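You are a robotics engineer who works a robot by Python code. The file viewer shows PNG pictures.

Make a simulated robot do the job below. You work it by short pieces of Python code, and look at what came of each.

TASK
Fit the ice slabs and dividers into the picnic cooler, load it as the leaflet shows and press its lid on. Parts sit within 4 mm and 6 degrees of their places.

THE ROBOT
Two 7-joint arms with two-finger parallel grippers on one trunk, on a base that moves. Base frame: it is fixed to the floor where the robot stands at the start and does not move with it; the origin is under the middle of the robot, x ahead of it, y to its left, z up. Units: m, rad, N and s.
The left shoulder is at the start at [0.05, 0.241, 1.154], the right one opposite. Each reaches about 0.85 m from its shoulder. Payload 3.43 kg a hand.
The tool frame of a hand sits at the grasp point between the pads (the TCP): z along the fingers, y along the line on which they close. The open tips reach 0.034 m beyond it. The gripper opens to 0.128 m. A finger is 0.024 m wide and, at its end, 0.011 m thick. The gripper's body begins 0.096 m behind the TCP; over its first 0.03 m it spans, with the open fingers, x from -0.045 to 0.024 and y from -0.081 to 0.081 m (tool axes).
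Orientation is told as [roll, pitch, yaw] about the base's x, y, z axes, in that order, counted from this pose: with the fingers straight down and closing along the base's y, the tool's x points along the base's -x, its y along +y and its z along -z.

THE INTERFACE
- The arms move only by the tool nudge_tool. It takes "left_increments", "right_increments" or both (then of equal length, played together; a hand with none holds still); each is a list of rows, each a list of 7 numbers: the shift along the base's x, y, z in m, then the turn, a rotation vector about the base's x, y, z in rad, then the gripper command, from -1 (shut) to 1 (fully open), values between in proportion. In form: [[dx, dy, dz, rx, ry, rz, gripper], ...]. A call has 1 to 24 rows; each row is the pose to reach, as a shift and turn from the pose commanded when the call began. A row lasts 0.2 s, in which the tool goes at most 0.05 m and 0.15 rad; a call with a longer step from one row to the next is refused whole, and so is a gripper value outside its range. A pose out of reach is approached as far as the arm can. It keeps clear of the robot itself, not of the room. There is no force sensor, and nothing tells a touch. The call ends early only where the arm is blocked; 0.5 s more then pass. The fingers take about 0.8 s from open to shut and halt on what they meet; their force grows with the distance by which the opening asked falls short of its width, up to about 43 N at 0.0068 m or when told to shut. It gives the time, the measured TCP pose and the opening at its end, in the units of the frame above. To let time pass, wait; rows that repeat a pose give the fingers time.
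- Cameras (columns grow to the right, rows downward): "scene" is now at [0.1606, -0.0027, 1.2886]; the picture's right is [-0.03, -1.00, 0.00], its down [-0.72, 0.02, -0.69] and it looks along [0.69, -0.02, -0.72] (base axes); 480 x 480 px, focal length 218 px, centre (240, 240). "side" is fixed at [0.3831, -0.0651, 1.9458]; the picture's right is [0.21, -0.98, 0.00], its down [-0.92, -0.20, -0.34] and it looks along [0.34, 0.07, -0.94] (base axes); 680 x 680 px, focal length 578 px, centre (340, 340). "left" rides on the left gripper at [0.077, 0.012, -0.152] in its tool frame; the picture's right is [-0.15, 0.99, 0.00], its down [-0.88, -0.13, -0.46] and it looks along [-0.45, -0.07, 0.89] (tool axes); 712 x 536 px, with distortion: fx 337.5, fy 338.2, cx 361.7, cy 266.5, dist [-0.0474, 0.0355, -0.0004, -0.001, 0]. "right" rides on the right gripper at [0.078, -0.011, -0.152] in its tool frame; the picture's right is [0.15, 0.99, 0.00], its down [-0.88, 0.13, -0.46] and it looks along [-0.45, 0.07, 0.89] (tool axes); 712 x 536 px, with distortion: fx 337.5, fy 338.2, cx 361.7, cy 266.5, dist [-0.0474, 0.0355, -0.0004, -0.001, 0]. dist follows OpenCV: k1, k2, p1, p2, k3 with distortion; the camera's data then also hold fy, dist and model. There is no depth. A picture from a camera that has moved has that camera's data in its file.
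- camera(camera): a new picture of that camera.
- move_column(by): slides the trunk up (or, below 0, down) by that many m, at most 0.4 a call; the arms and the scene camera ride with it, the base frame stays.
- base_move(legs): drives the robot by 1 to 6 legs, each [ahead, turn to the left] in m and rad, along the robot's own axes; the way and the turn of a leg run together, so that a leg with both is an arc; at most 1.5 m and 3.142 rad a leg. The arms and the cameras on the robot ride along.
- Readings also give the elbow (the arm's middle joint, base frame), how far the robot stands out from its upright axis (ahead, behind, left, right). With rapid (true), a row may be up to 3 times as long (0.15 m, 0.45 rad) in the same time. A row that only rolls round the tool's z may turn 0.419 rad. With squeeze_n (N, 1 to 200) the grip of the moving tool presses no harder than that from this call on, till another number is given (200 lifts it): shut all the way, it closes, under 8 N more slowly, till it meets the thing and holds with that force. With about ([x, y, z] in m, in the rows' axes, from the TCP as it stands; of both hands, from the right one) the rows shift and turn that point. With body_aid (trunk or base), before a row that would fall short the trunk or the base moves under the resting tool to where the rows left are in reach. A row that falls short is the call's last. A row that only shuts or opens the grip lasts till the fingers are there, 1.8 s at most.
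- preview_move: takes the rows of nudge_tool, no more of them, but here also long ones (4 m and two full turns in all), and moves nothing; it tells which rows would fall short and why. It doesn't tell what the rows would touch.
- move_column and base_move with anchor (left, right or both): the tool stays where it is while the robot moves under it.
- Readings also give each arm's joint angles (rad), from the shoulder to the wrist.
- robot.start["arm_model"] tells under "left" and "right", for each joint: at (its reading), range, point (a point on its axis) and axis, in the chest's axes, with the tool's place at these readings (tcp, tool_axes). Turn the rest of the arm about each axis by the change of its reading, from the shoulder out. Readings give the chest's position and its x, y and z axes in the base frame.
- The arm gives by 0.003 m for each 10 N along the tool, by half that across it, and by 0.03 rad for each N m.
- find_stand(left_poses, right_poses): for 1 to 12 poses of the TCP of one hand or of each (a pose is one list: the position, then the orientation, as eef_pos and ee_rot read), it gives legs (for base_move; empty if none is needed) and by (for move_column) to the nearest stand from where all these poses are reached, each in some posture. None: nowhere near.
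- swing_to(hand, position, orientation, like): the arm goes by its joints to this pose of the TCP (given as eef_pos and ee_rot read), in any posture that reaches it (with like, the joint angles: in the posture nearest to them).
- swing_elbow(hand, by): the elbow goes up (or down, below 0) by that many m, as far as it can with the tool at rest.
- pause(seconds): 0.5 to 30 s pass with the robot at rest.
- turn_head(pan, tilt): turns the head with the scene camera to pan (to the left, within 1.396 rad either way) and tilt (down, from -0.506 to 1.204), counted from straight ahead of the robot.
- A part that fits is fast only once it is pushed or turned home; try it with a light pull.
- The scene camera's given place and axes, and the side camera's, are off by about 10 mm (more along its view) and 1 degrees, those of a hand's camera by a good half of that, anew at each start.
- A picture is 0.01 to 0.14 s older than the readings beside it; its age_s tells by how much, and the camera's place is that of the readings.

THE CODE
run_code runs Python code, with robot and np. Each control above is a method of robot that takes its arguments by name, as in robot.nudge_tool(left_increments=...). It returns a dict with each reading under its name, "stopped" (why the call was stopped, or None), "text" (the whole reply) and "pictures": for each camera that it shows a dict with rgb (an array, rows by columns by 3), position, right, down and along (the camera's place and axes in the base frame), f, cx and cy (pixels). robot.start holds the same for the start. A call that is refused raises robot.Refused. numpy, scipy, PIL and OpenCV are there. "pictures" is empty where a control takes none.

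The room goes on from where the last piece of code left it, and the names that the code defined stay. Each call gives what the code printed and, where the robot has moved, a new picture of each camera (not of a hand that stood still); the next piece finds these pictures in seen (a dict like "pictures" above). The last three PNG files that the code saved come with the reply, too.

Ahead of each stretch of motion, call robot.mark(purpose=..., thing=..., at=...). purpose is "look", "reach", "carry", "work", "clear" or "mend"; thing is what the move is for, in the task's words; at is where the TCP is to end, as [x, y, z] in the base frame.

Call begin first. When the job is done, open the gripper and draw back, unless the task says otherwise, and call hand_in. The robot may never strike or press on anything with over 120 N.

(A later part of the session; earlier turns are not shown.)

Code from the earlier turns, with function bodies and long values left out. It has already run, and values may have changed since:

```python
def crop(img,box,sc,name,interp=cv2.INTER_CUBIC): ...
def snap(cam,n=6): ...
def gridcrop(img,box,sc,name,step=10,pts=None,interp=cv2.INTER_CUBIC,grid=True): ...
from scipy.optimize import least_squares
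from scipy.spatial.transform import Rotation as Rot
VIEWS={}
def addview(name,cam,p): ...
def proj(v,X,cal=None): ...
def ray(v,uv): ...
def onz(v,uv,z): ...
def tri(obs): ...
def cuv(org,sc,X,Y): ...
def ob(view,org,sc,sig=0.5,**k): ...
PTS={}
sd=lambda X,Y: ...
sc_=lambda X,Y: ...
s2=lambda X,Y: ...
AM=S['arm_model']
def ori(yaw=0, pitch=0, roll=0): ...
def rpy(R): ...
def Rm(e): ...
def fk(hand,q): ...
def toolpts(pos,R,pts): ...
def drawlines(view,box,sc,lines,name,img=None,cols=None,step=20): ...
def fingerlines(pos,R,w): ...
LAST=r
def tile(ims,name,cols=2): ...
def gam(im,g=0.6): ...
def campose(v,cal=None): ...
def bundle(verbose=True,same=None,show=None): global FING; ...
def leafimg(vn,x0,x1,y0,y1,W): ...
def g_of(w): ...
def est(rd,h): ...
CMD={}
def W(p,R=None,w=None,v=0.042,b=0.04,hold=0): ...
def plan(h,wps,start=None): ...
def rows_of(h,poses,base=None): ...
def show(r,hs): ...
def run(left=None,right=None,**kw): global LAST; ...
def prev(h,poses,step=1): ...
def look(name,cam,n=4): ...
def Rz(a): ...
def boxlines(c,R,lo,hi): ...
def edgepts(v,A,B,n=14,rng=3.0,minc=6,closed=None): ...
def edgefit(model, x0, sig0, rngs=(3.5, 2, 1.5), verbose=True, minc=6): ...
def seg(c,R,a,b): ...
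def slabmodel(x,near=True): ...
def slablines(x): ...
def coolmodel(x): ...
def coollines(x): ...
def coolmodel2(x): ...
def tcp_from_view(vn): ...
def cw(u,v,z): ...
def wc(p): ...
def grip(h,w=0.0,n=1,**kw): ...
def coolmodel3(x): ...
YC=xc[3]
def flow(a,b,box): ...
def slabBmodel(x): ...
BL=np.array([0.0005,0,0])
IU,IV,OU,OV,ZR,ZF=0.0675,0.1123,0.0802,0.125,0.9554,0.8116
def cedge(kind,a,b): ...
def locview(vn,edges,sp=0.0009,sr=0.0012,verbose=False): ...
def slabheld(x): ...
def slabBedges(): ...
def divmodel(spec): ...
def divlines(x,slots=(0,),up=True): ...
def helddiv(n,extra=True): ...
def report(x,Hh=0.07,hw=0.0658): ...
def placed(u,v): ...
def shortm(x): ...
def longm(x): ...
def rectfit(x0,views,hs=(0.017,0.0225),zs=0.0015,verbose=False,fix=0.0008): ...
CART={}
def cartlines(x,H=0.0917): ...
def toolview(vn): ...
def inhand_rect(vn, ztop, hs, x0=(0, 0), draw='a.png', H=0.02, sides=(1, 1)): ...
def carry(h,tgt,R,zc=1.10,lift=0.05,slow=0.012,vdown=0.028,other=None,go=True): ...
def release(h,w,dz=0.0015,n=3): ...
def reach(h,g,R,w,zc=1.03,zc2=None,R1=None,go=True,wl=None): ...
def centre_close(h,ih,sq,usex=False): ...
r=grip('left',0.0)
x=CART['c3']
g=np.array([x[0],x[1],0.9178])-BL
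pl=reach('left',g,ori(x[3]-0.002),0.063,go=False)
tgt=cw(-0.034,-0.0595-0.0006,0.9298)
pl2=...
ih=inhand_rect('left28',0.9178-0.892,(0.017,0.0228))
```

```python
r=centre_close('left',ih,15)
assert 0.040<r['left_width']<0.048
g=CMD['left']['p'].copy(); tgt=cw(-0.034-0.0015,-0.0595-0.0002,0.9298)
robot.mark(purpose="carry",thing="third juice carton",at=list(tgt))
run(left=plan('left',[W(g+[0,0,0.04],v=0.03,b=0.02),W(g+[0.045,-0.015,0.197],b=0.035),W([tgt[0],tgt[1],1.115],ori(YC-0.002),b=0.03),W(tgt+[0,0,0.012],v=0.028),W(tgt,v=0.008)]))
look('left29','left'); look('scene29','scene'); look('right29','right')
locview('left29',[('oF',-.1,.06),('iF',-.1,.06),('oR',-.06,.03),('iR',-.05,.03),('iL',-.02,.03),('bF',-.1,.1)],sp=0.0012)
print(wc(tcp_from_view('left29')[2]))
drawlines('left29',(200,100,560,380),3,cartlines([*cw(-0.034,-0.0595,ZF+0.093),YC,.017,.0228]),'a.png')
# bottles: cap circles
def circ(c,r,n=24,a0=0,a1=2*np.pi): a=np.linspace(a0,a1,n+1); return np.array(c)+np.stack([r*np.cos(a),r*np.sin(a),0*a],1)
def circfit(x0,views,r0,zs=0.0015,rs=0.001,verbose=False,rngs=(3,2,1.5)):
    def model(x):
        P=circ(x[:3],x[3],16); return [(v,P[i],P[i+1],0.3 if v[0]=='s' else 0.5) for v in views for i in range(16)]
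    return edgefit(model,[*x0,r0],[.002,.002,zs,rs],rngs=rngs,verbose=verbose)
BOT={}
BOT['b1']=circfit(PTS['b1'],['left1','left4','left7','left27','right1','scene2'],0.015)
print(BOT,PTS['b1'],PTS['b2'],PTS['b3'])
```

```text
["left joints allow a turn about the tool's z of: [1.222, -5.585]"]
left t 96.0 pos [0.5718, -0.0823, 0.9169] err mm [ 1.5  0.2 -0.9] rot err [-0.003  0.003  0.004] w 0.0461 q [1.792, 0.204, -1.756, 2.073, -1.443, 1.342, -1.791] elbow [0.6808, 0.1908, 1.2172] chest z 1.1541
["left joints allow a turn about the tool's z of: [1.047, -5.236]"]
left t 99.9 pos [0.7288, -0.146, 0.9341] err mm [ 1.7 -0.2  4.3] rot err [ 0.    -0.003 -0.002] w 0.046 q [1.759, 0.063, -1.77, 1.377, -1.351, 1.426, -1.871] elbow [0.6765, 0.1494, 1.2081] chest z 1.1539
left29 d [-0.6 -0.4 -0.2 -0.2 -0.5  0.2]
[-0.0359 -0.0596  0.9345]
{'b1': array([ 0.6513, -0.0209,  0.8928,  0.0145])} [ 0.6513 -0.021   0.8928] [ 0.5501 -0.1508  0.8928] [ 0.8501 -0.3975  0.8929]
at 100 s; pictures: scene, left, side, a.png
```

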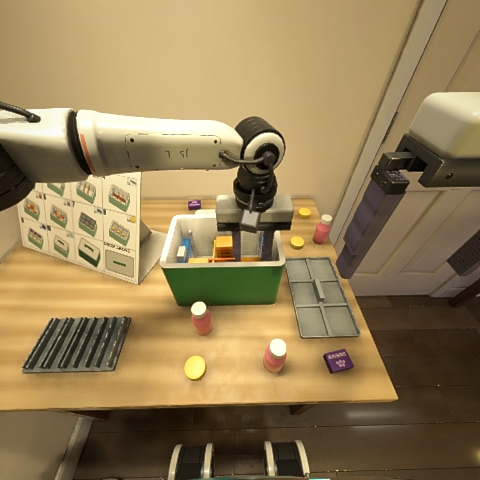

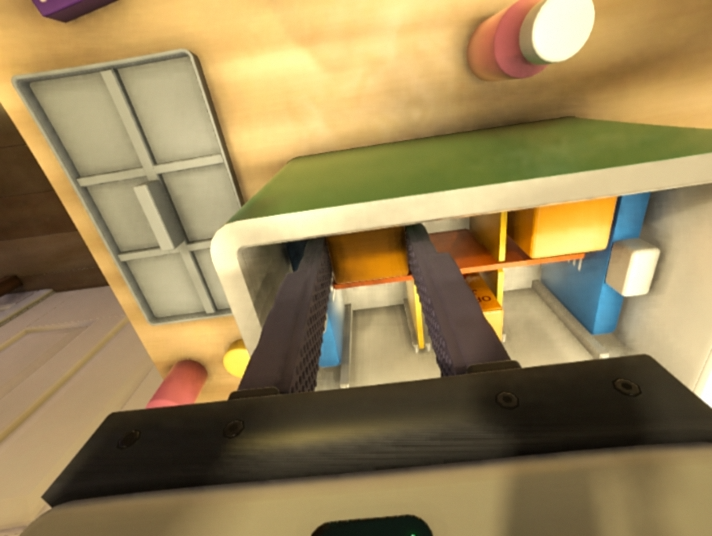

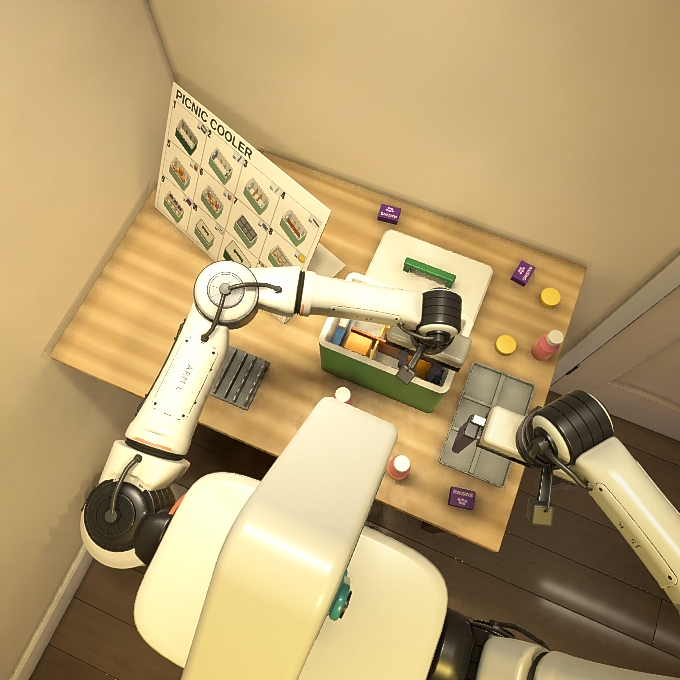

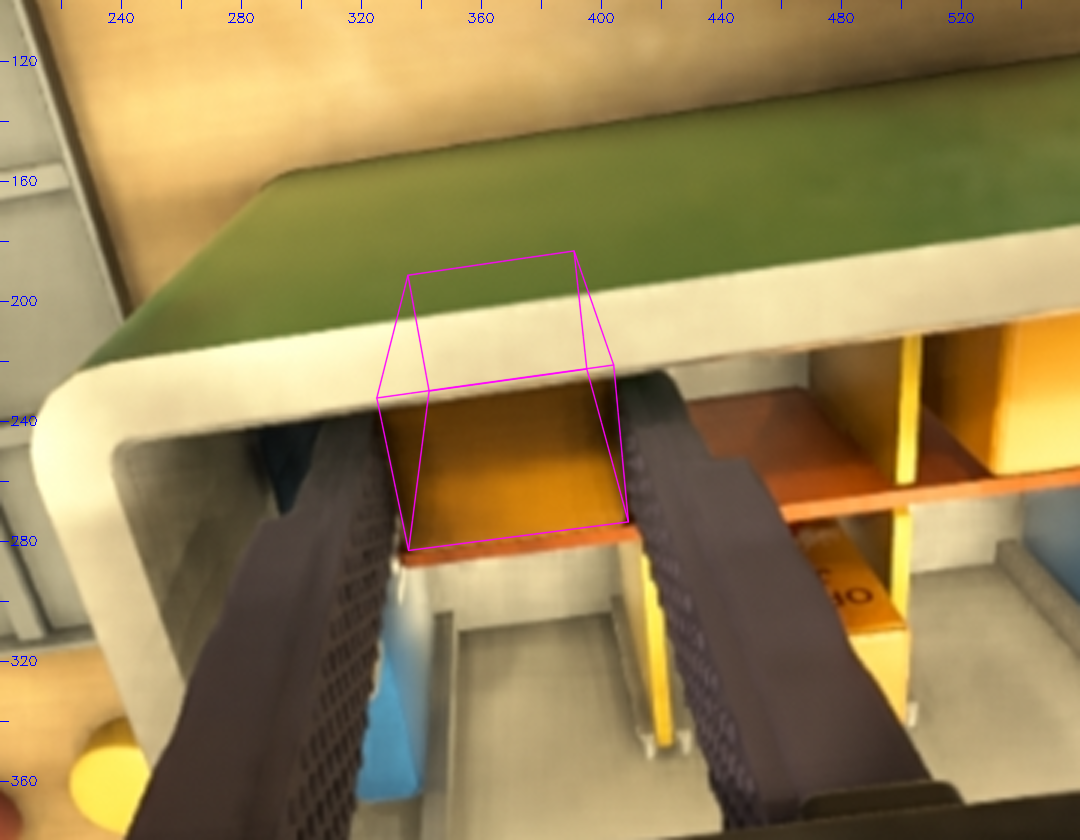

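```python
tile([gridcrop(gam(VIEWS['left27']['rgb'],0.5),(290,200,470,320),4,None),gridcrop(gam(VIEWS['left29']['rgb'],0.5),(270,200,450,320),4,None),
gridcrop(gam(VIEWS['left25']['rgb'],0.7),(290,200,470,320),4,None),gridcrop(gam(VIEWS['left28']['rgb'],0.7),(270,200,450,320),4,None)],'a.png')
gridcrop(VIEWS['scene29']['rgb'],(210,215,290,275),12,'b.png')
gridcrop(VIEWS['right29']['rgb'],(410,290,510,380),9,'c.png')
print(est(LAST,'left')[2], VIEWS['left29']['position'],VIEWS['left27']['position'],VIEWS['left28']['position'],VIEWS['left26']['position'])
```

```text
[ 0.7278 -0.1458  0.9339] [ 0.6529 -0.1199  1.0858] [ 0.677  -0.003   1.0832] [ 0.517  -0.0255  1.0692] [0.519  0.0574 1.0686]
at 100 s; pictures: a.png, b.png, c.png
```

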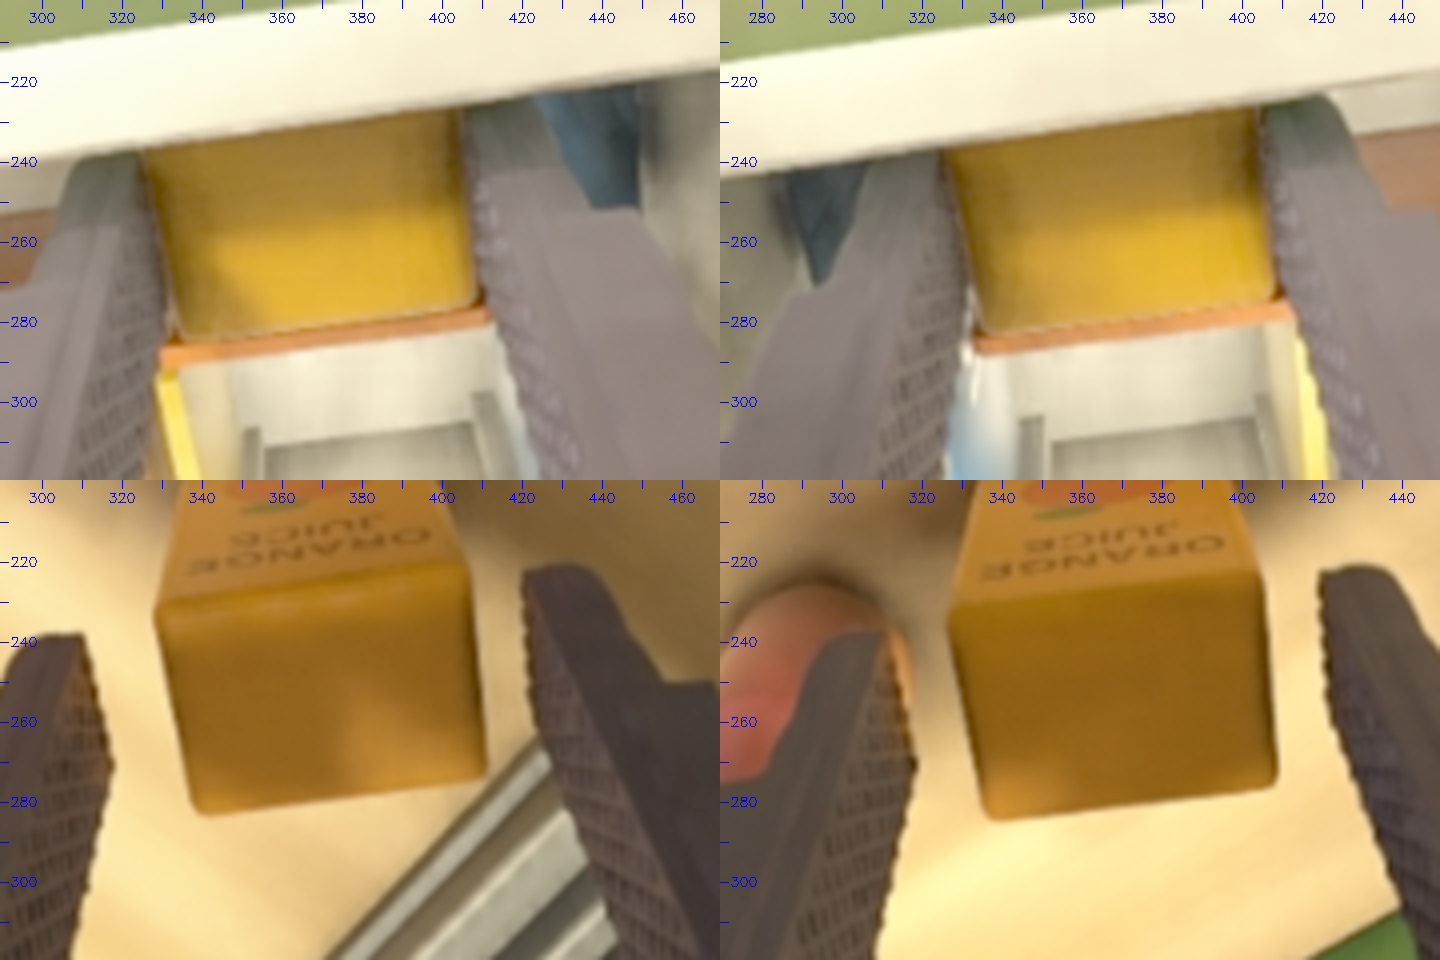

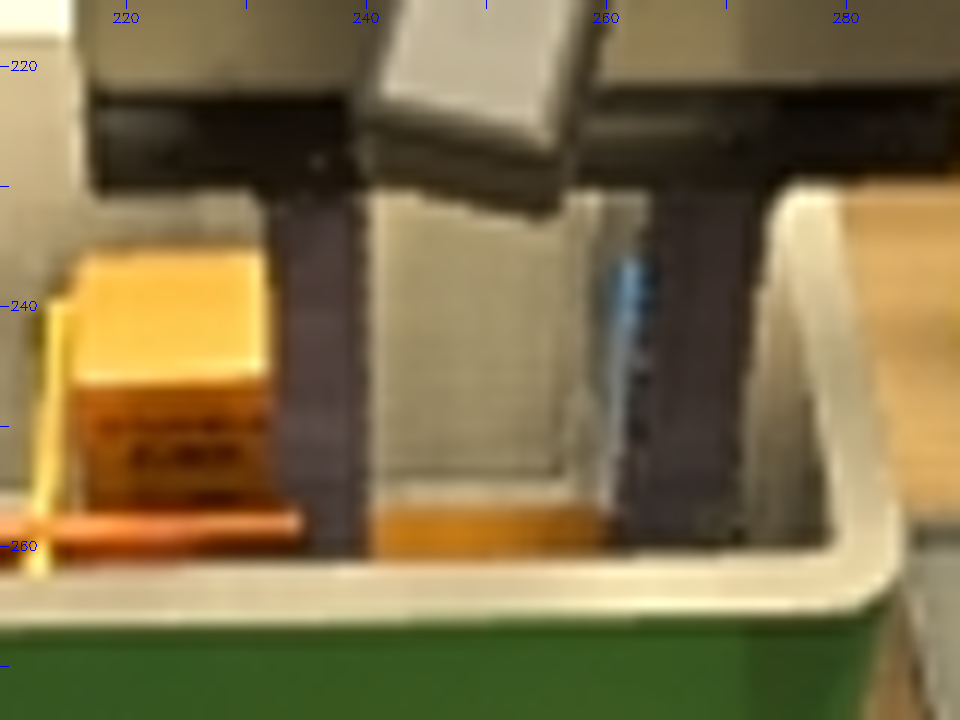

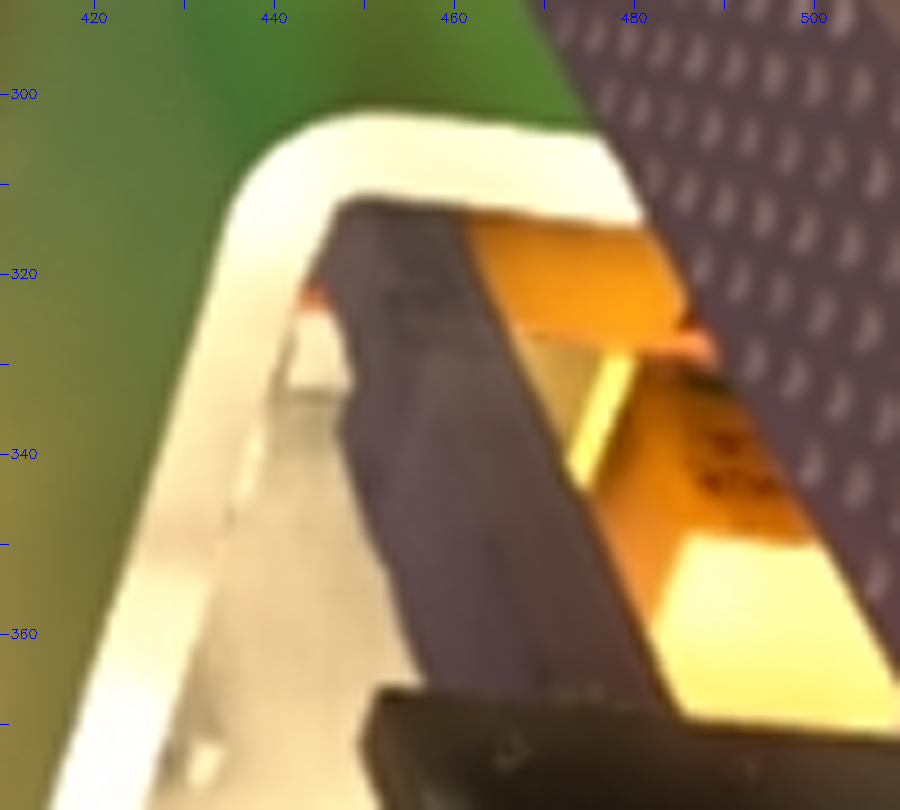

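```python
robot.mark(purpose="clear",thing="third juice carton",at=list(CMD['left']['p']))
release('left',0.053,0.004)
x=BOT['b1']; g=np.array([x[0],x[1],0.9125])-BL
robot.mark(purpose="reach",thing="first bottle",at=list(g))
reach('left',g,ori(YC-0.002),0.053)
look('left30','left'); look('scene30','scene'); look('side30','side')
def inhand_circ(vn,ztop,r,draw='a.png',x0=(0,0)):
    t=toolview(vn)
    def model(x):
        P=circ(x[:3],x[3],16); return [(t,P[i],P[i+1],0.5) for i in range(16)]
    x=edgefit(model,[*x0,ztop,r],[.003,.003,.0008,.0006],rngs=(6,4,2),verbose=False,minc=3)
    if draw: drawlines(vn+'t',(280,160,460,330),5,[circ(x[:3],x[3])],draw)
    print('in hand',np.round(x*1000,1)); return x
ih=inhand_circ('left30',0.9125-0.8928,0.0145)
drawlines('side30',(305,260,485,410),6,cartlines([*cw(-0.034,-0.0595,ZF+0.093),YC,.017,.0228]),'b.png')
```

```text
["left joints allow a turn about the tool's z of: [1.047, -5.236]"]
left t 100.5 pos [0.7291, -0.1466, 0.9326] err mm [ 2.  -0.8 -1.2] rot err [ 0.001 -0.001 -0.002] w 0.0526 q [1.759, 0.065, -1.772, 1.381, -1.351, 1.424, -1.869] elbow [0.6765, 0.1494, 1.2081] chest z 1.154
["left joints allow a turn about the tool's z of: [1.396, -5.061]"]
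left t 103.1 pos [0.649, -0.0208, 0.9113] err mm [-1.8  0.1 -1.2] rot err [ 0.001 -0.001 -0.002] w 0.0526 q [1.808, 0.463, -1.836, 2.039, -1.45, 1.337, -1.616] elbow [0.6721, 0.2706, 1.2131] chest z 1.153
in hand [-3.3 -0.1 19.6 14.4]
at 103 s; pictures: scene, left, side, a.png, b.png
```

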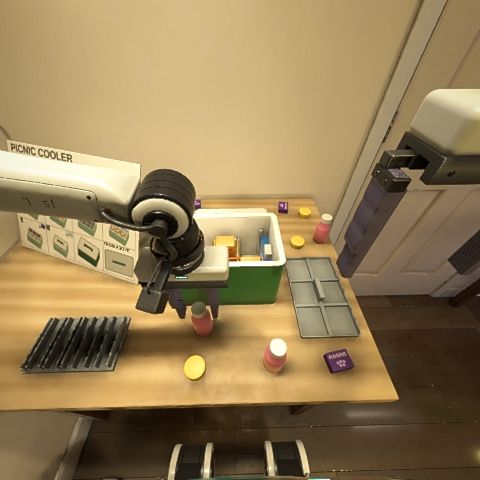

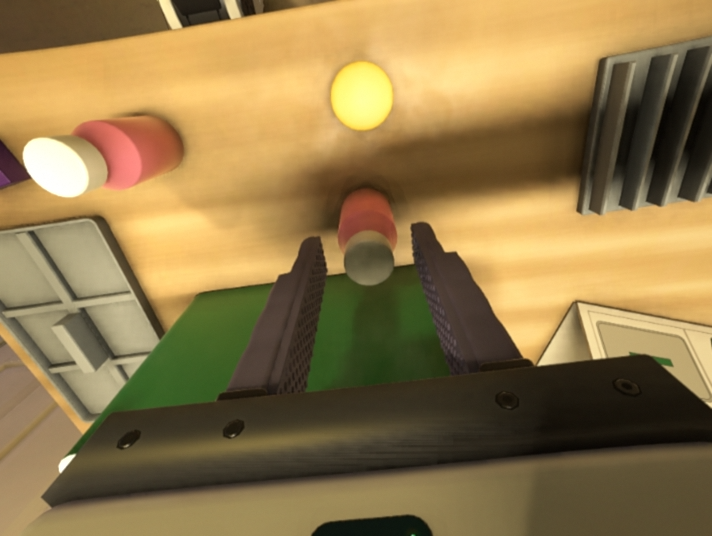

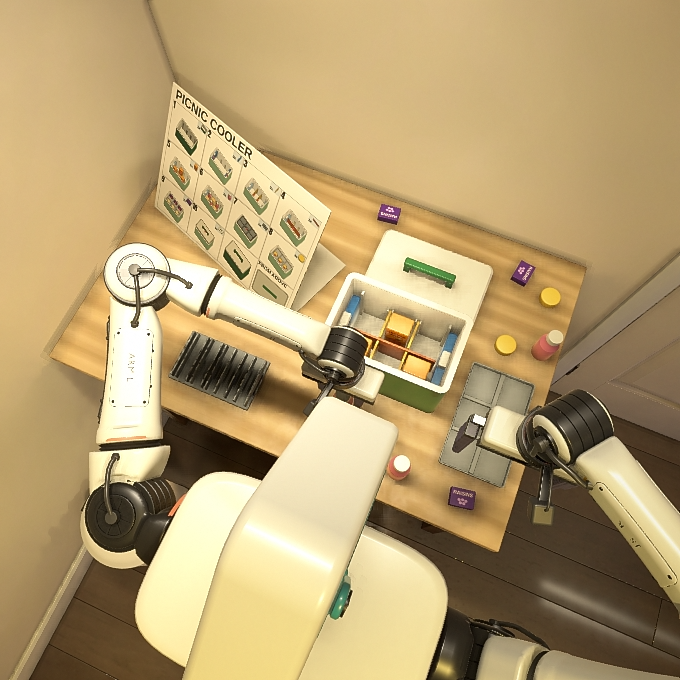

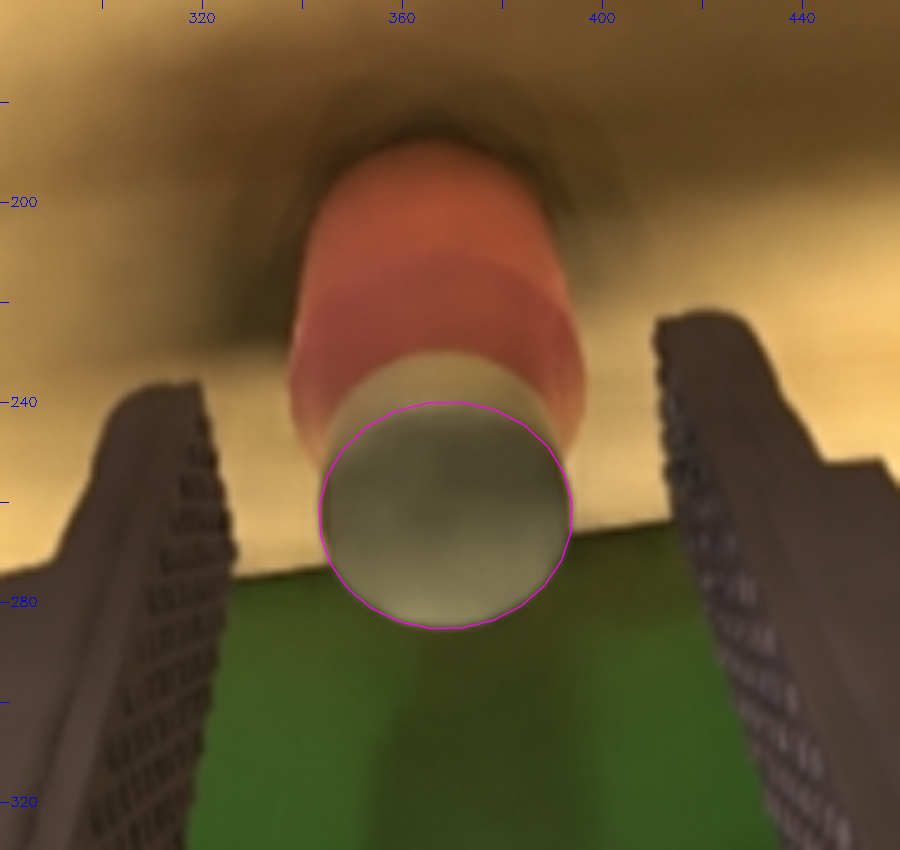

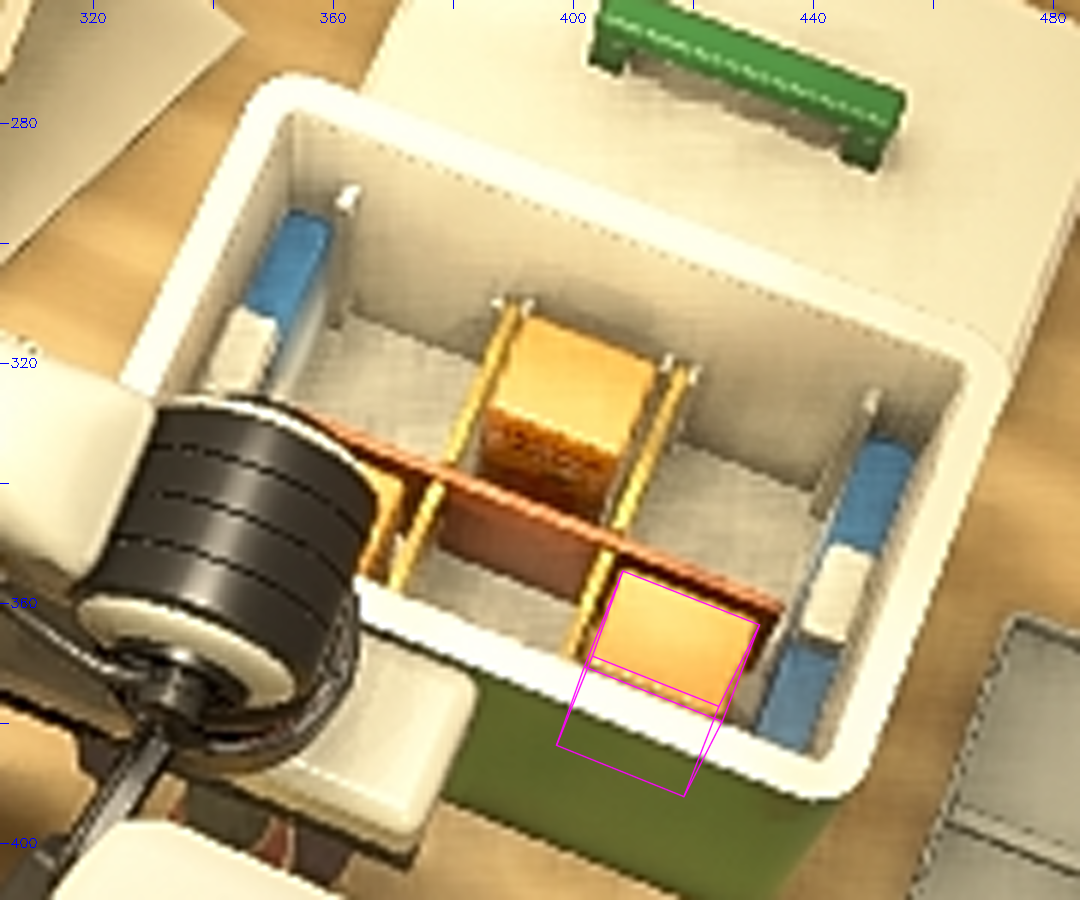

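```python
r=grip('left',0.0,squeeze_n=20)
assert 0.024<r['left_width']<0.032
look('left31','left'); ih=inhand_circ('left31',0.019,0.0145,draw=None,x0=ih[:2])
tgt=cw(0.034+ih[0]-0.0003,0.0595-0.0005,0.9113+0.013)
robot.mark(purpose="carry",thing="first bottle",at=list(tgt))
carry('left',tgt,ori(YC-0.002),zc=1.11)
look('left32','left'); look('scene32','scene')
locview('left32',[('oF',-.03,.1),('iF',-.03,.1),('oL',-.06,.03),('iL',-.05,.03),('iR',-.02,.03),('iB',-.1,-.02)],sp=0.0012)
ih=inhand_circ('left32',0.019,0.0145,draw=None,x0=ih[:2]); print(wc(tcp_from_view('left32')[2]))
drawlines('left32',(200,100,560,380),3,[circ(cw(0.034,0.0595,ZF+0.094),.0145),circ(cw(0.034,0.0595,ZF),.019)],'a.png')
```

```text
["left joints allow a turn about the tool's z of: [1.396, -5.061]"]
left t 105.4 pos [0.6491, -0.0207, 0.9112] err mm [-1.7  0.2 -1.3] rot err [ 0.001 -0.001 -0.002] w 0.0282 q [1.808, 0.463, -1.836, 2.039, -1.45, 1.337, -1.616] elbow [0.671, 0.2735, 1.212] chest z 1.153
in hand [-2.8  0.1 19.  14.5]
["left joints allow a turn about the tool's z of: [0.873, -5.411]"]
left t 109.2 pos [0.8149, -0.0417, 0.9247] err mm [ 0.5 -0.2  0.4] rot err [ 0.001 -0.001 -0.002] w 0.0281 q [1.728, 0.318, -1.789, 1.34, -1.388, 1.443, -2.157] elbow [0.6809, 0.2258, 1.1975] chest z 1.1531
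left32 d [-1.  -0.7  0.1  0.1 -0.  -0.2]
in hand [-2.6 -0.2 19.  14.4]
[0.0308 0.059  0.9251]
at 109 s; pictures: scene, left, side, a.png
```

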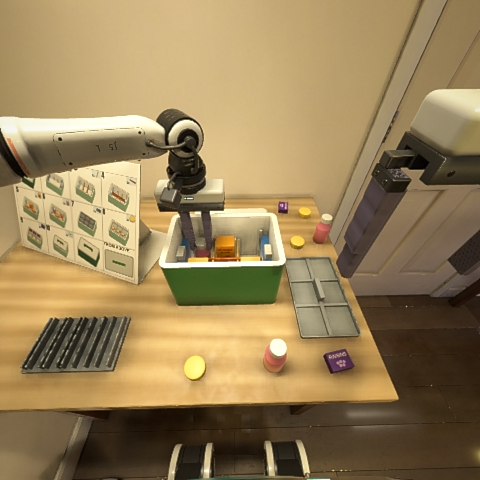

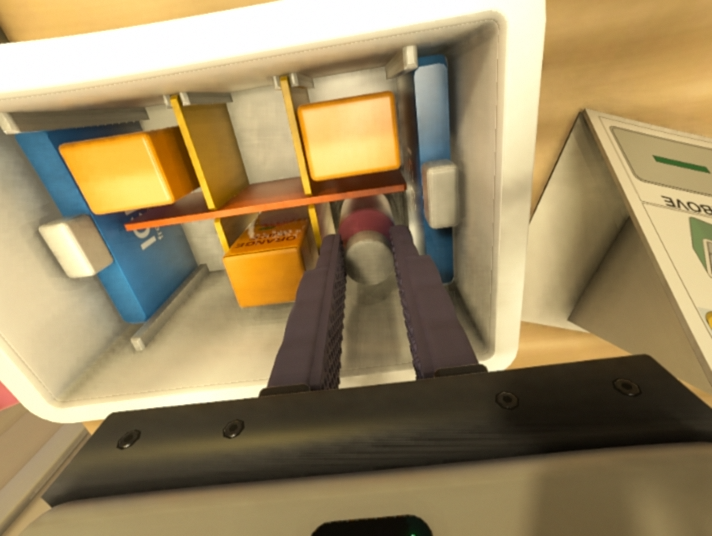

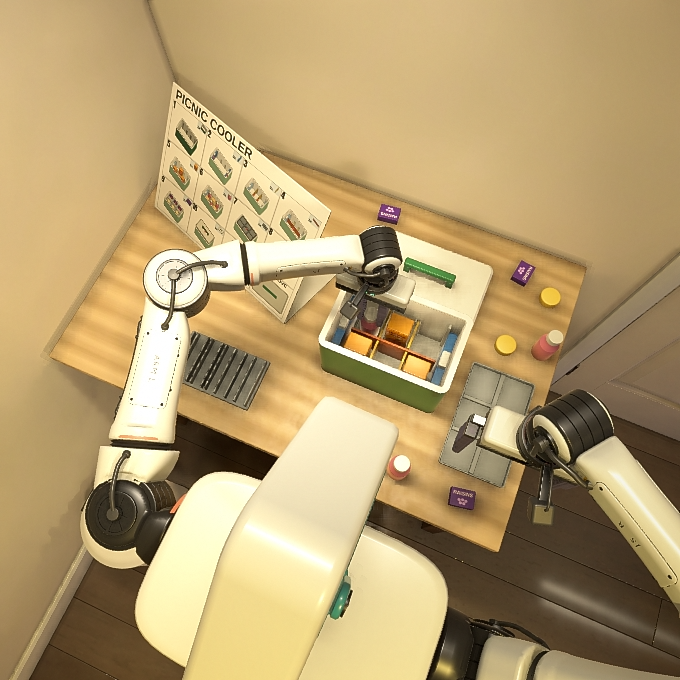

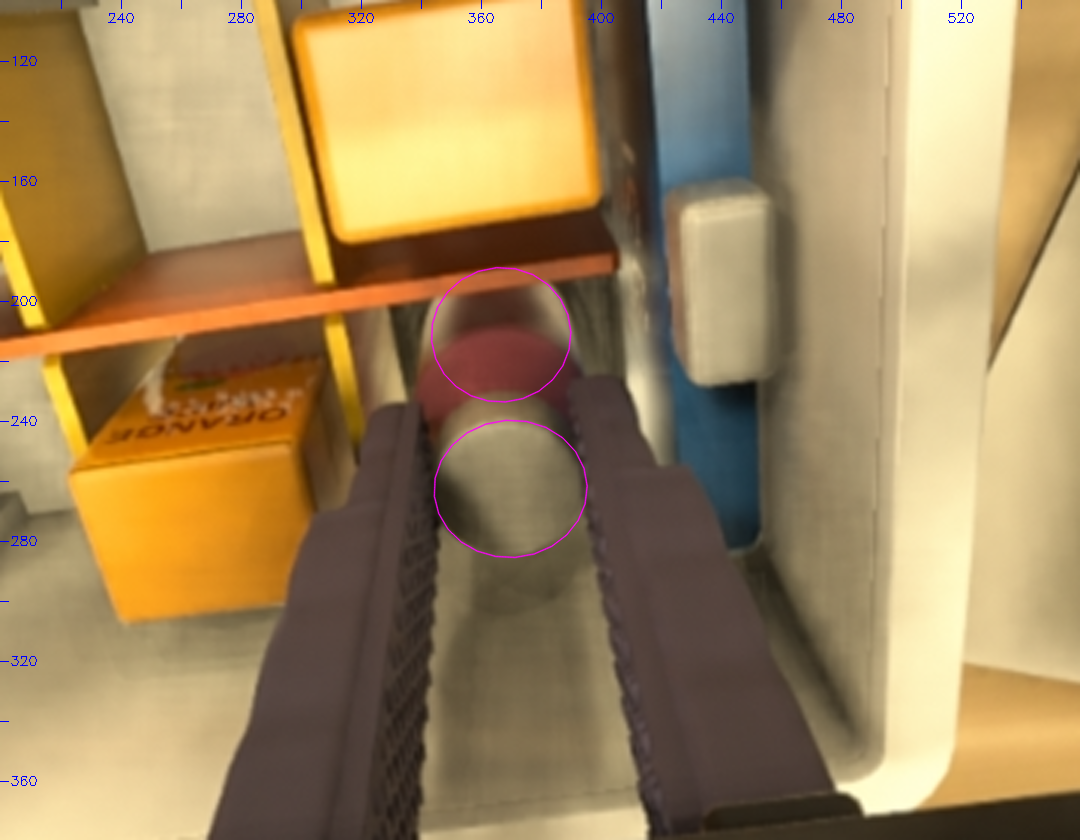

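```python
e_=est(LAST,'right'); print(e_[0],rpy(e_[1]),e_[2],rpy(e_[3]),CMD['right']['p'],LAST['right_joint angles'],LAST['robot x, y, heading'])
for vn in ('right1','right7','right11','right19'): print(vn,tcp_from_view(vn))
BOT['b2']=circfit(PTS['b2'],['left1','left7','left30','right0','right1','scene2','side0'],0.0145)
BOT['b3']=circfit(PTS['b3'],['left11','left15','right1','scene2','side0'],0.0145,zs=0.0005)
print(BOT)
b2=np.array([*BOT['b2'][:2],0.9125]); b3=np.array([*BOT['b3'][:2],0.9125])
pl=plan('right',[W([b2[0]+0.01,b2[1],1.02],ori(YC),0.05,b=0.05),W(b2,v=0.028)]); prev('right',pl)
t2=cw(-0.034,0,0.925)
pl2=plan('right',[W(b2+[0,0,0.04]),W(b2+[0.05,0,0.2]),W([t2[0],t2[1],1.11]),W(t2)],start=pl[-1]); prev('right',pl+pl2)
pl3=plan('right',[W([t2[0],t2[1],1.03]),W([b3[0],b3[1],1.02]),W(b3)],start=pl2[-1]); prev('right',pl+pl2+pl3)
t3=cw(0.034,-0.0595,0.925)
pl4=plan('right',[W(b3+[0,0,0.04]),W(b3+[-0.02,0.03,0.2]),W([t3[0],t3[1],1.11]),W(t3)],start=pl3[-1]); prev('right',pl+pl2+pl3+pl4)
```

```text
[ 0.5529 -0.2811  1.116 ] [-0.     0.001 -0.181] [ 0.5531 -0.2815  1.1162] [ 0.0011 -0.0016 -0.1822] [ 0.5522 -0.2812  1.1159] [-0.204, 2.457, 0.71, 2.128, -0.66, 1.379, -2.251] [0.2797, -0.027, -0.182]
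right1 (array([ 0.5519, -0.2809,  1.1152]), array([ 0.0008,  0.    , -0.1806]), array([ 0.5524, -0.281 ,  1.1152]))
right7 (array([ 0.5525, -0.281 ,  1.1154]), array([ 0.0007, -0.0001, -0.1807]), array([ 0.5527, -0.2812,  1.1151]))
right11 (array([ 0.5524, -0.2808,  1.1155]), array([ 0.0006, -0.0004, -0.1806]), array([ 0.5526, -0.2811,  1.1153]))
right19 (array([ 0.5531, -0.2824,  1.1159]), array([ 0.0016, -0.0008, -0.1823]), array([ 0.5523, -0.2816,  1.1153]))
{'b1': array([ 0.6513, -0.0209,  0.8928,  0.0145]), 'b2': array([ 0.5505, -0.1504,  0.8924,  0.0146]), 'b3': array([ 0.8505, -0.3981,  0.8934,  0.0147])}
9 rows: right hand would fall short: row 5, 6, 7, 8, 9 (row 5: joint 2 at its end (1 is at the shoulder); short by 0.033 m and 0.0 rad; another posture of the arm reaches the last pose; with body_aid the robot looks for a place from which the rows are in reach)
23 rows: right hand would fall short: row 5, 6, 7, 8, 9, 10, 11, 12, 13, 14, 15, 16, 17, 18, 19, 20, 21, 22, 23 (row 5: joint 2 at its end (1 is at the shoulder); short by 0.033 m and 0.0 rad; another posture of the arm reaches the last pose; with body_aid the robot looks for a place from which the rows are in reach)
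37 rows: right hand would fall short: row 3, 4, 5, 6, 7, 8, 9, 10, 11, 12, 13, 14, 15, 16, 17, 18, 19 (row 3: joint 1, 2 at its end (1 is at the shoulder); short by 0.024 m and 0.0 rad; another posture of the arm reaches the last pose; with body_aid the robot looks for a place from which the rows are in reach)
52 rows: right hand would fall short: row 2, 3, 4, 5, 6, 7, 8, 9, 10, 11, 12, 13 (row 2: joint 1, 2 at its end (1 is at the shoulder); short by 0.105 m and 0.0 rad; another posture of the arm reaches the last pose; with body_aid the robot looks for a place from which the rows are in reach)
at 109 s; pictures: scene, side
```

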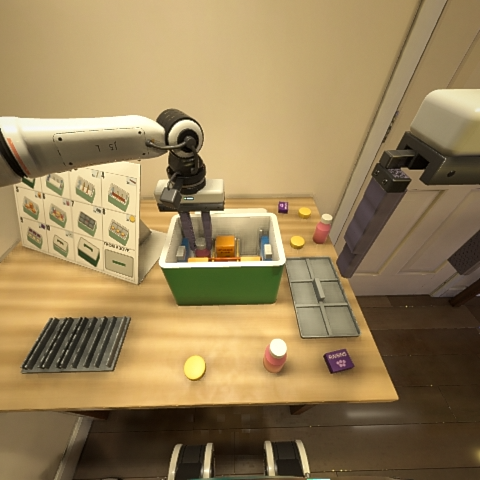

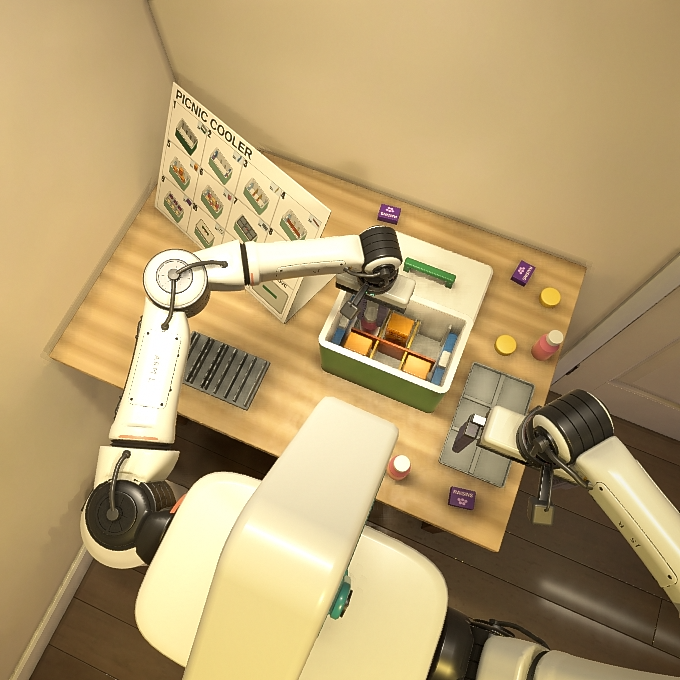

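```python
def chestT(rd=None,pose=None):
    if pose is not None: return np.array([pose[0],pose[1],pose[3] if len(pose)>3 else 1.154]),Rz(pose[2])
    rd=rd or LAST; return np.array(rd['chest position']),np.array(rd['chest axes']).T
def ik(h,p,R,q0,T=None,ez=None,it=60):
    c,C=T or chestT(); pl_=C.T@(np.array(p)-c); Rl=C.T@R; lim=np.array(AM[h]['range']); q0=np.array(q0,float)
    def res(q):
        a,B,pts,_=fk(h,q); r=[(a-pl_)*100,Rot.from_matrix(B@Rl.T).as_rotvec()*20,(q-q0)*0.02]
        if ez is not None: r.append([(pts[3][2]+c[2]-ez)*2])
        return np.concatenate(r)
    s=least_squares(res,np.clip(q0,lim[:,0]+.021,lim[:,1]-.021),bounds=(lim[:,0]+.02,lim[:,1]-.02),max_nfev=it)
    a,B,pts,_=fk(h,s.x); return s.x,np.linalg.norm(a-pl_),Rot.from_matrix(B@Rl.T).magnitude(),pts@C.T+c
qn=np.array(LAST['right_joint angles'])
for ez in (1.2,1.28):
    q,e1,e2,pts=ik('right',[0.57,-0.17,1.06],ori(YC),[1.9,0.9,-1.8,2.1,-1.4,1.5,-1.8],ez=ez); print(np.round(q,2),e1,e2,pts[3])
    c,C=chestT()
    for t in np.linspace(0,1,9):
        a,B,pts,_=fk('right',qn+(q-qn)*t); print('  ',np.round(C@a+c,3),np.round(C@B[:,2],2),'elbow',np.round(C@pts[3]+c,2))
```

```text
[ 1.71  0.51 -1.2   2.12 -1.22  1.87 -1.44] 2.2194232641569085e-07 9.852331509809496e-07 [ 0.5355 -0.4531  1.2006]
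   [ 0.553 -0.281  1.116] [ 0.  0. -1.] elbow [ 0.32 -0.47  1.39]
   [ 0.546 -0.346  1.134] [ 0.11  0.11 -0.99] elbow [ 0.25 -0.51  1.35]
   [ 0.535 -0.381  1.126] [ 0.18  0.25 -0.95] elbow [ 0.22 -0.55  1.28]
   [ 0.536 -0.384  1.104] [ 0.19  0.4  -0.9 ] elbow [ 0.23 -0.57  1.2 ]
   [ 0.548 -0.356  1.083] [ 0.15  0.51 -0.84] elbow [ 0.27 -0.58  1.14]
   [ 0.563 -0.307  1.071] [ 0.05  0.55 -0.83] elbow [ 0.34 -0.57  1.11]
   [ 0.572 -0.251  1.067] [-0.05  0.48 -0.87] elbow [ 0.41 -0.55  1.11]
   [ 0.572 -0.201  1.064] [-0.08  0.29 -0.95] elbow [ 0.49 -0.51  1.14]
   [ 0.57 -0.17  1.06] [ 0.  0. -1.] elbow [ 0.54 -0.45  1.2 ]
[ 2.05  0.57 -1.55  2.12 -1.08  1.59 -1.57] 1.0732452490864869e-07 5.150598936594313e-07 [ 0.4983 -0.4616  1.2801]
   [ 0.553 -0.281  1.116] [ 0.  0. -1.] elbow [ 0.32 -0.47  1.39]
   [ 0.549 -0.346  1.137] [ 0.14  0.13 -0.98] elbow [ 0.25 -0.51  1.35]
   [ 0.542 -0.378  1.133] [ 0.24  0.3  -0.92] elbow [ 0.21 -0.54  1.28]
   [ 0.548 -0.373  1.117] [ 0.27  0.47 -0.84] elbow [ 0.22 -0.57  1.21]
   [ 0.563 -0.336  1.103] [ 0.22  0.6  -0.77] elbow [ 0.26 -0.58  1.15]
   [ 0.576 -0.278  1.097] [ 0.1   0.64 -0.76] elbow [ 0.34 -0.58  1.13]
   [ 0.577 -0.219  1.091] [-0.02  0.56 -0.83] elbow [ 0.41 -0.56  1.15]
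   [ 0.57  -0.177  1.078] [-0.07  0.34 -0.94] elbow [ 0.47 -0.52  1.2 ]
   [ 0.57 -0.17  1.06] [ 0.  0. -1.] elbow [ 0.5  -0.46  1.28]
at 109 s; pictures: none, as the robot has not moved
```

```python
robot.mark(purpose="clear",thing="first bottle",at=[0.61,0.14,1.03])
release('left',0.036,0.0)
p=CMD['left']['p']
run(left=plan('left',[W([p[0],p[1],1.04],v=0.035,b=0.035),W([0.61,0.14,1.03],w=0.062)]))
hv=np.array([0.556,-0.152,1.02])
q,e1,e2,pts=ik('right',hv,ori(YC),[1.9,0.6,-1.6,2.1,-1.3,1.5,-1.5],ez=1.25); print(q,pts[3])
robot.mark(purpose="reach",thing="second bottle",at=list(hv))
r=robot.swing_to(hand='right',position=[float(a) for a in hv],orientation=[0,0,float(YC)],like=[float(a) for a in q]); LAST=r; print(r['text'])
CMD['right']=dict(p=hv.copy(),R=ori(YC),w=0.128); show(r,['right'])
look('right33','right'); look('scene33','scene'); look('side33','side'); look('left33','left')
drawlines('right33',(240,100,500,330),4,[circ(BOT['b2'][:3],.0145)],'a.png')
drawlines('side33',(305,260,485,410),6,[circ(cw(0.034,0.0595,ZF+0.094),.0145)],'b.png')
```

```text
["left joints allow a turn about the tool's z of: [0.873, -5.411]"]
left t 110.4 pos [0.8157, -0.0415, 0.9238] err mm [ 1.3 -0.  -0.5] rot err [ 0.001 -0.001 -0.002] w 0.0357 q [1.728, 0.318, -1.789, 1.34, -1.388, 1.442, -2.155] elbow [0.6809, 0.2258, 1.1975] chest z 1.153
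["left joints allow a turn about the tool's z of: [1.222, -5.061]"]
left t 113.4 pos [0.6108, 0.1387, 1.0318] err mm [ 0.8 -1.3  1.8] rot err [ 0.005 -0.002 -0.002] w 0.0645 q [2.072, 1.066, -1.644, 2.361, -1.143, 1.658, -1.847] elbow [0.5673, 0.4333, 1.2302] chest z 1.155
[ 1.9131  0.5096 -1.5203  2.206  -1.2013  1.5666 -1.4326] [ 0.5226 -0.4508  1.2501]
Traceback (most recent call last):
  File "code65", line 9, in <module>
    r=robot.swing_to(hand='right',position=[float(a) for a in hv],orientation=[0,0,float(YC)],like=[float(a) for a in q]); LAST=r; print(r['text'])
Refused: it found no way there; nothing moved
at 113 s; pictures: scene, left, side
```

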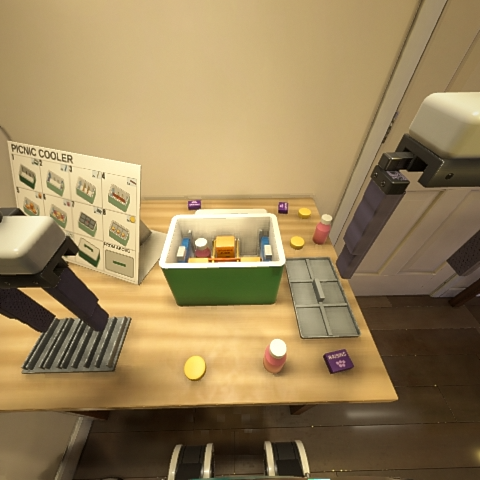

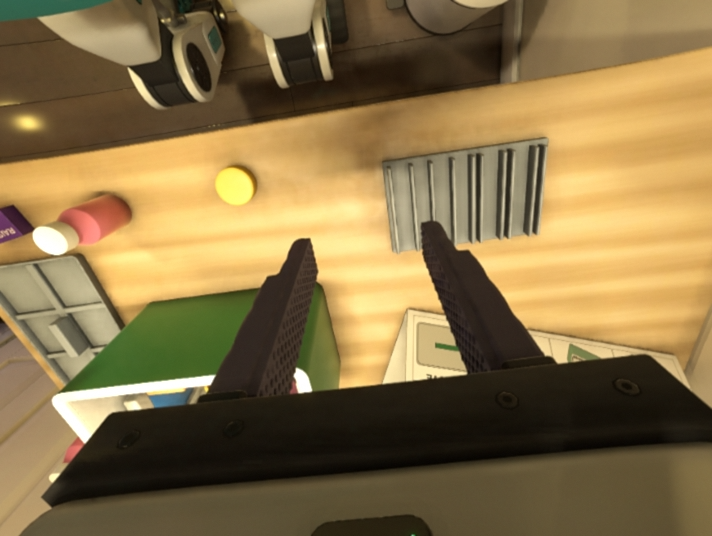

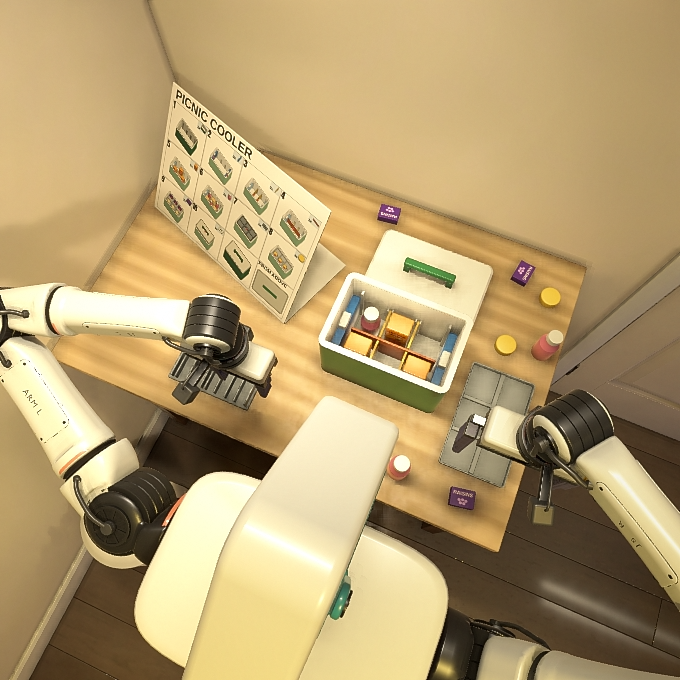

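```python
qn=np.array(LAST['right_joint angles']); c,C=chestT()
for hv in ([0.845,-0.397,1.03],[0.75,-0.36,1.07]):
    q,e1,e2,pts=ik('right',hv,ori(YC),[1.8,0.6,-1.7,1.0,-1.3,1.5,-1.8],ez=1.22); print(np.round(q,2),e1,e2,pts[3])
    for t in np.linspace(0,1,9):
        a,B,pts,_=fk('right',qn+(q-qn)*t); X=C@a+c; d=np.array(hv)-CMD['right']['p']; s=np.clip((X-CMD['right']['p'])@d/(d@d),0,1)
        print('  ',np.round(X,3),np.round(C@B[:,2],2),'off line',round(np.linalg.norm(X-CMD['right']['p']-s*d),3))
```

```text
[ 1.8   0.41 -1.68  0.75 -1.41  1.71 -2.79] 3.777758060249729e-07 2.4275968386597235e-06 [ 0.5492 -0.4255  1.2202]
   [ 0.552 -0.281  1.116] [-0.  0. -1.] off line 0.0
   [ 0.587 -0.385  1.164] [ 0.22  0.15 -0.96] off line 0.106
   [ 0.594 -0.482  1.163] [ 0.38  0.28 -0.88] off line 0.187
   [ 0.609 -0.54   1.112] [ 0.44  0.42 -0.8 ] off line 0.222
   [ 0.65  -0.542  1.043] [ 0.4   0.54 -0.74] off line 0.208
   [ 0.706 -0.5    0.987] [ 0.27  0.62 -0.74] off line 0.161
   [ 0.76  -0.443  0.961] [ 0.11  0.57 -0.81] off line 0.111
   [ 0.806 -0.404  0.971] [-0.    0.36 -0.93] off line 0.07
   [ 0.845 -0.397  1.03 ] [ 0. -0. -1.] off line 0.0
[ 1.83  0.69 -1.48  1.39 -1.42  1.85 -2.4 ] 8.422800826161671e-08 6.206443033926688e-07 [ 0.4946 -0.4935  1.2203]
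   [ 0.552 -0.281  1.116] [-0.  0. -1.] off line 0.0
   [ 0.568 -0.369  1.153] [ 0.17  0.09 -0.98] off line 0.089
   [ 0.566 -0.442  1.155] [ 0.28  0.2  -0.94] off line 0.154
   [ 0.572 -0.484  1.127] [ 0.33  0.32 -0.88] off line 0.184
   [ 0.598 -0.489  1.087] [ 0.31  0.44 -0.84] off line 0.176
   [ 0.638 -0.462  1.054] [ 0.23  0.5  -0.83] off line 0.139
   [ 0.682 -0.419  1.038] [ 0.11  0.47 -0.88] off line 0.089
   [ 0.719 -0.38   1.042] [ 0.02  0.3  -0.95] off line 0.043
   [ 0.75 -0.36  1.07] [ 0. -0. -1.] off line 0.0
at 113 s; pictures: none, as the robot has not moved
```

```python
hv=np.array([0.72,-0.345,1.08])
q,e1,e2,pts=ik('right',hv,ori(YC),[1.85,0.7,-1.5,1.5,-1.35,1.8,-2.3],ez=1.25); print(q,pts[3])
robot.mark(purpose="reach",thing="far bottle",at=[float(b3[0]),float(b3[1]),0.9125])
r=robot.swing_to(hand='right',position=[float(a) for a in hv],orientation=[0,0,float(YC)],like=[float(a) for a in q]); LAST=r; print(r['text'])
CMD['right']=dict(p=hv.copy(),R=ori(YC),w=0.128); show(r,['right'])
look('right33','right'); look('scene33','scene'); look('side33','side'); look('left33','left')
pl=plan('right',[W([b3[0],b3[1],1.0],ori(YC),0.05,b=0.05),W(b3,v=0.028)]); prev('right',pl)
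t3=cw(0.034,-0.0595,0.925)
pl4=plan('right',[W(b3+[0,0,0.04]),W(b3+[-0.02,0.05,0.2]),W([t3[0],t3[1],1.11]),W(t3)],start=pl[-1]); prev('right',pl+pl4)
gridcrop(VIEWS['right33']['rgb'],(240,0,712,420),3,'a.png',step=20)
```

```text
[ 1.9784  0.7369 -1.6526  1.532  -1.2744  1.7739 -2.3228] [ 0.4724 -0.5023  1.2498]
clock: 118.4
left_eef_pos: [0.6107, 0.1387, 1.0316]
left_ee_rot: [0.003, -0.003, -0.191]
left_width: 0.0616
left_joint angles: [2.077, 1.066, -1.648, 2.363, -1.141, 1.656, -1.847]
left_elbow: [0.5635, 0.4363, 1.2354]
right_eef_pos: [0.722, -0.3452, 1.0803]
right_ee_rot: [0.0, 0.001, -0.185]
right_width: 0.1283
right_joint angles: [1.986, 0.737, -1.662, 1.531, -1.267, 1.772, -2.327]
right_elbow: [0.4742, -0.5026, 1.2521]
trunk travel left (down, up): [-0.325, 0.076]
robot x, y, heading: [0.2797, -0.027, -0.182]
stands out: [0.537, 0.28, 0.562, 0.5]
chest position: [0.2818, -0.0253, 1.1548]
chest axes: [[0.9835, -0.1807, 0.0], [0.1807, 0.9835, -0.0001], [0.0, 0.0001, 1.0]]
head pan, tilt: [-0.03, 0.81]
right t 118.4 pos [0.722, -0.3452, 1.0803] err mm [ 2.  -0.2  0.3] rot err [0.    0.001 0.002] w 0.1283 q [1.986, 0.737, -1.662, 1.531, -1.267, 1.772, -2.327] elbow [0.4742, -0.5026, 1.2521] chest z 1.1548
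8 rows: every row is in reach
23 rows: every row is in reach
at 118 s; pictures: scene, right, side, a.png
```

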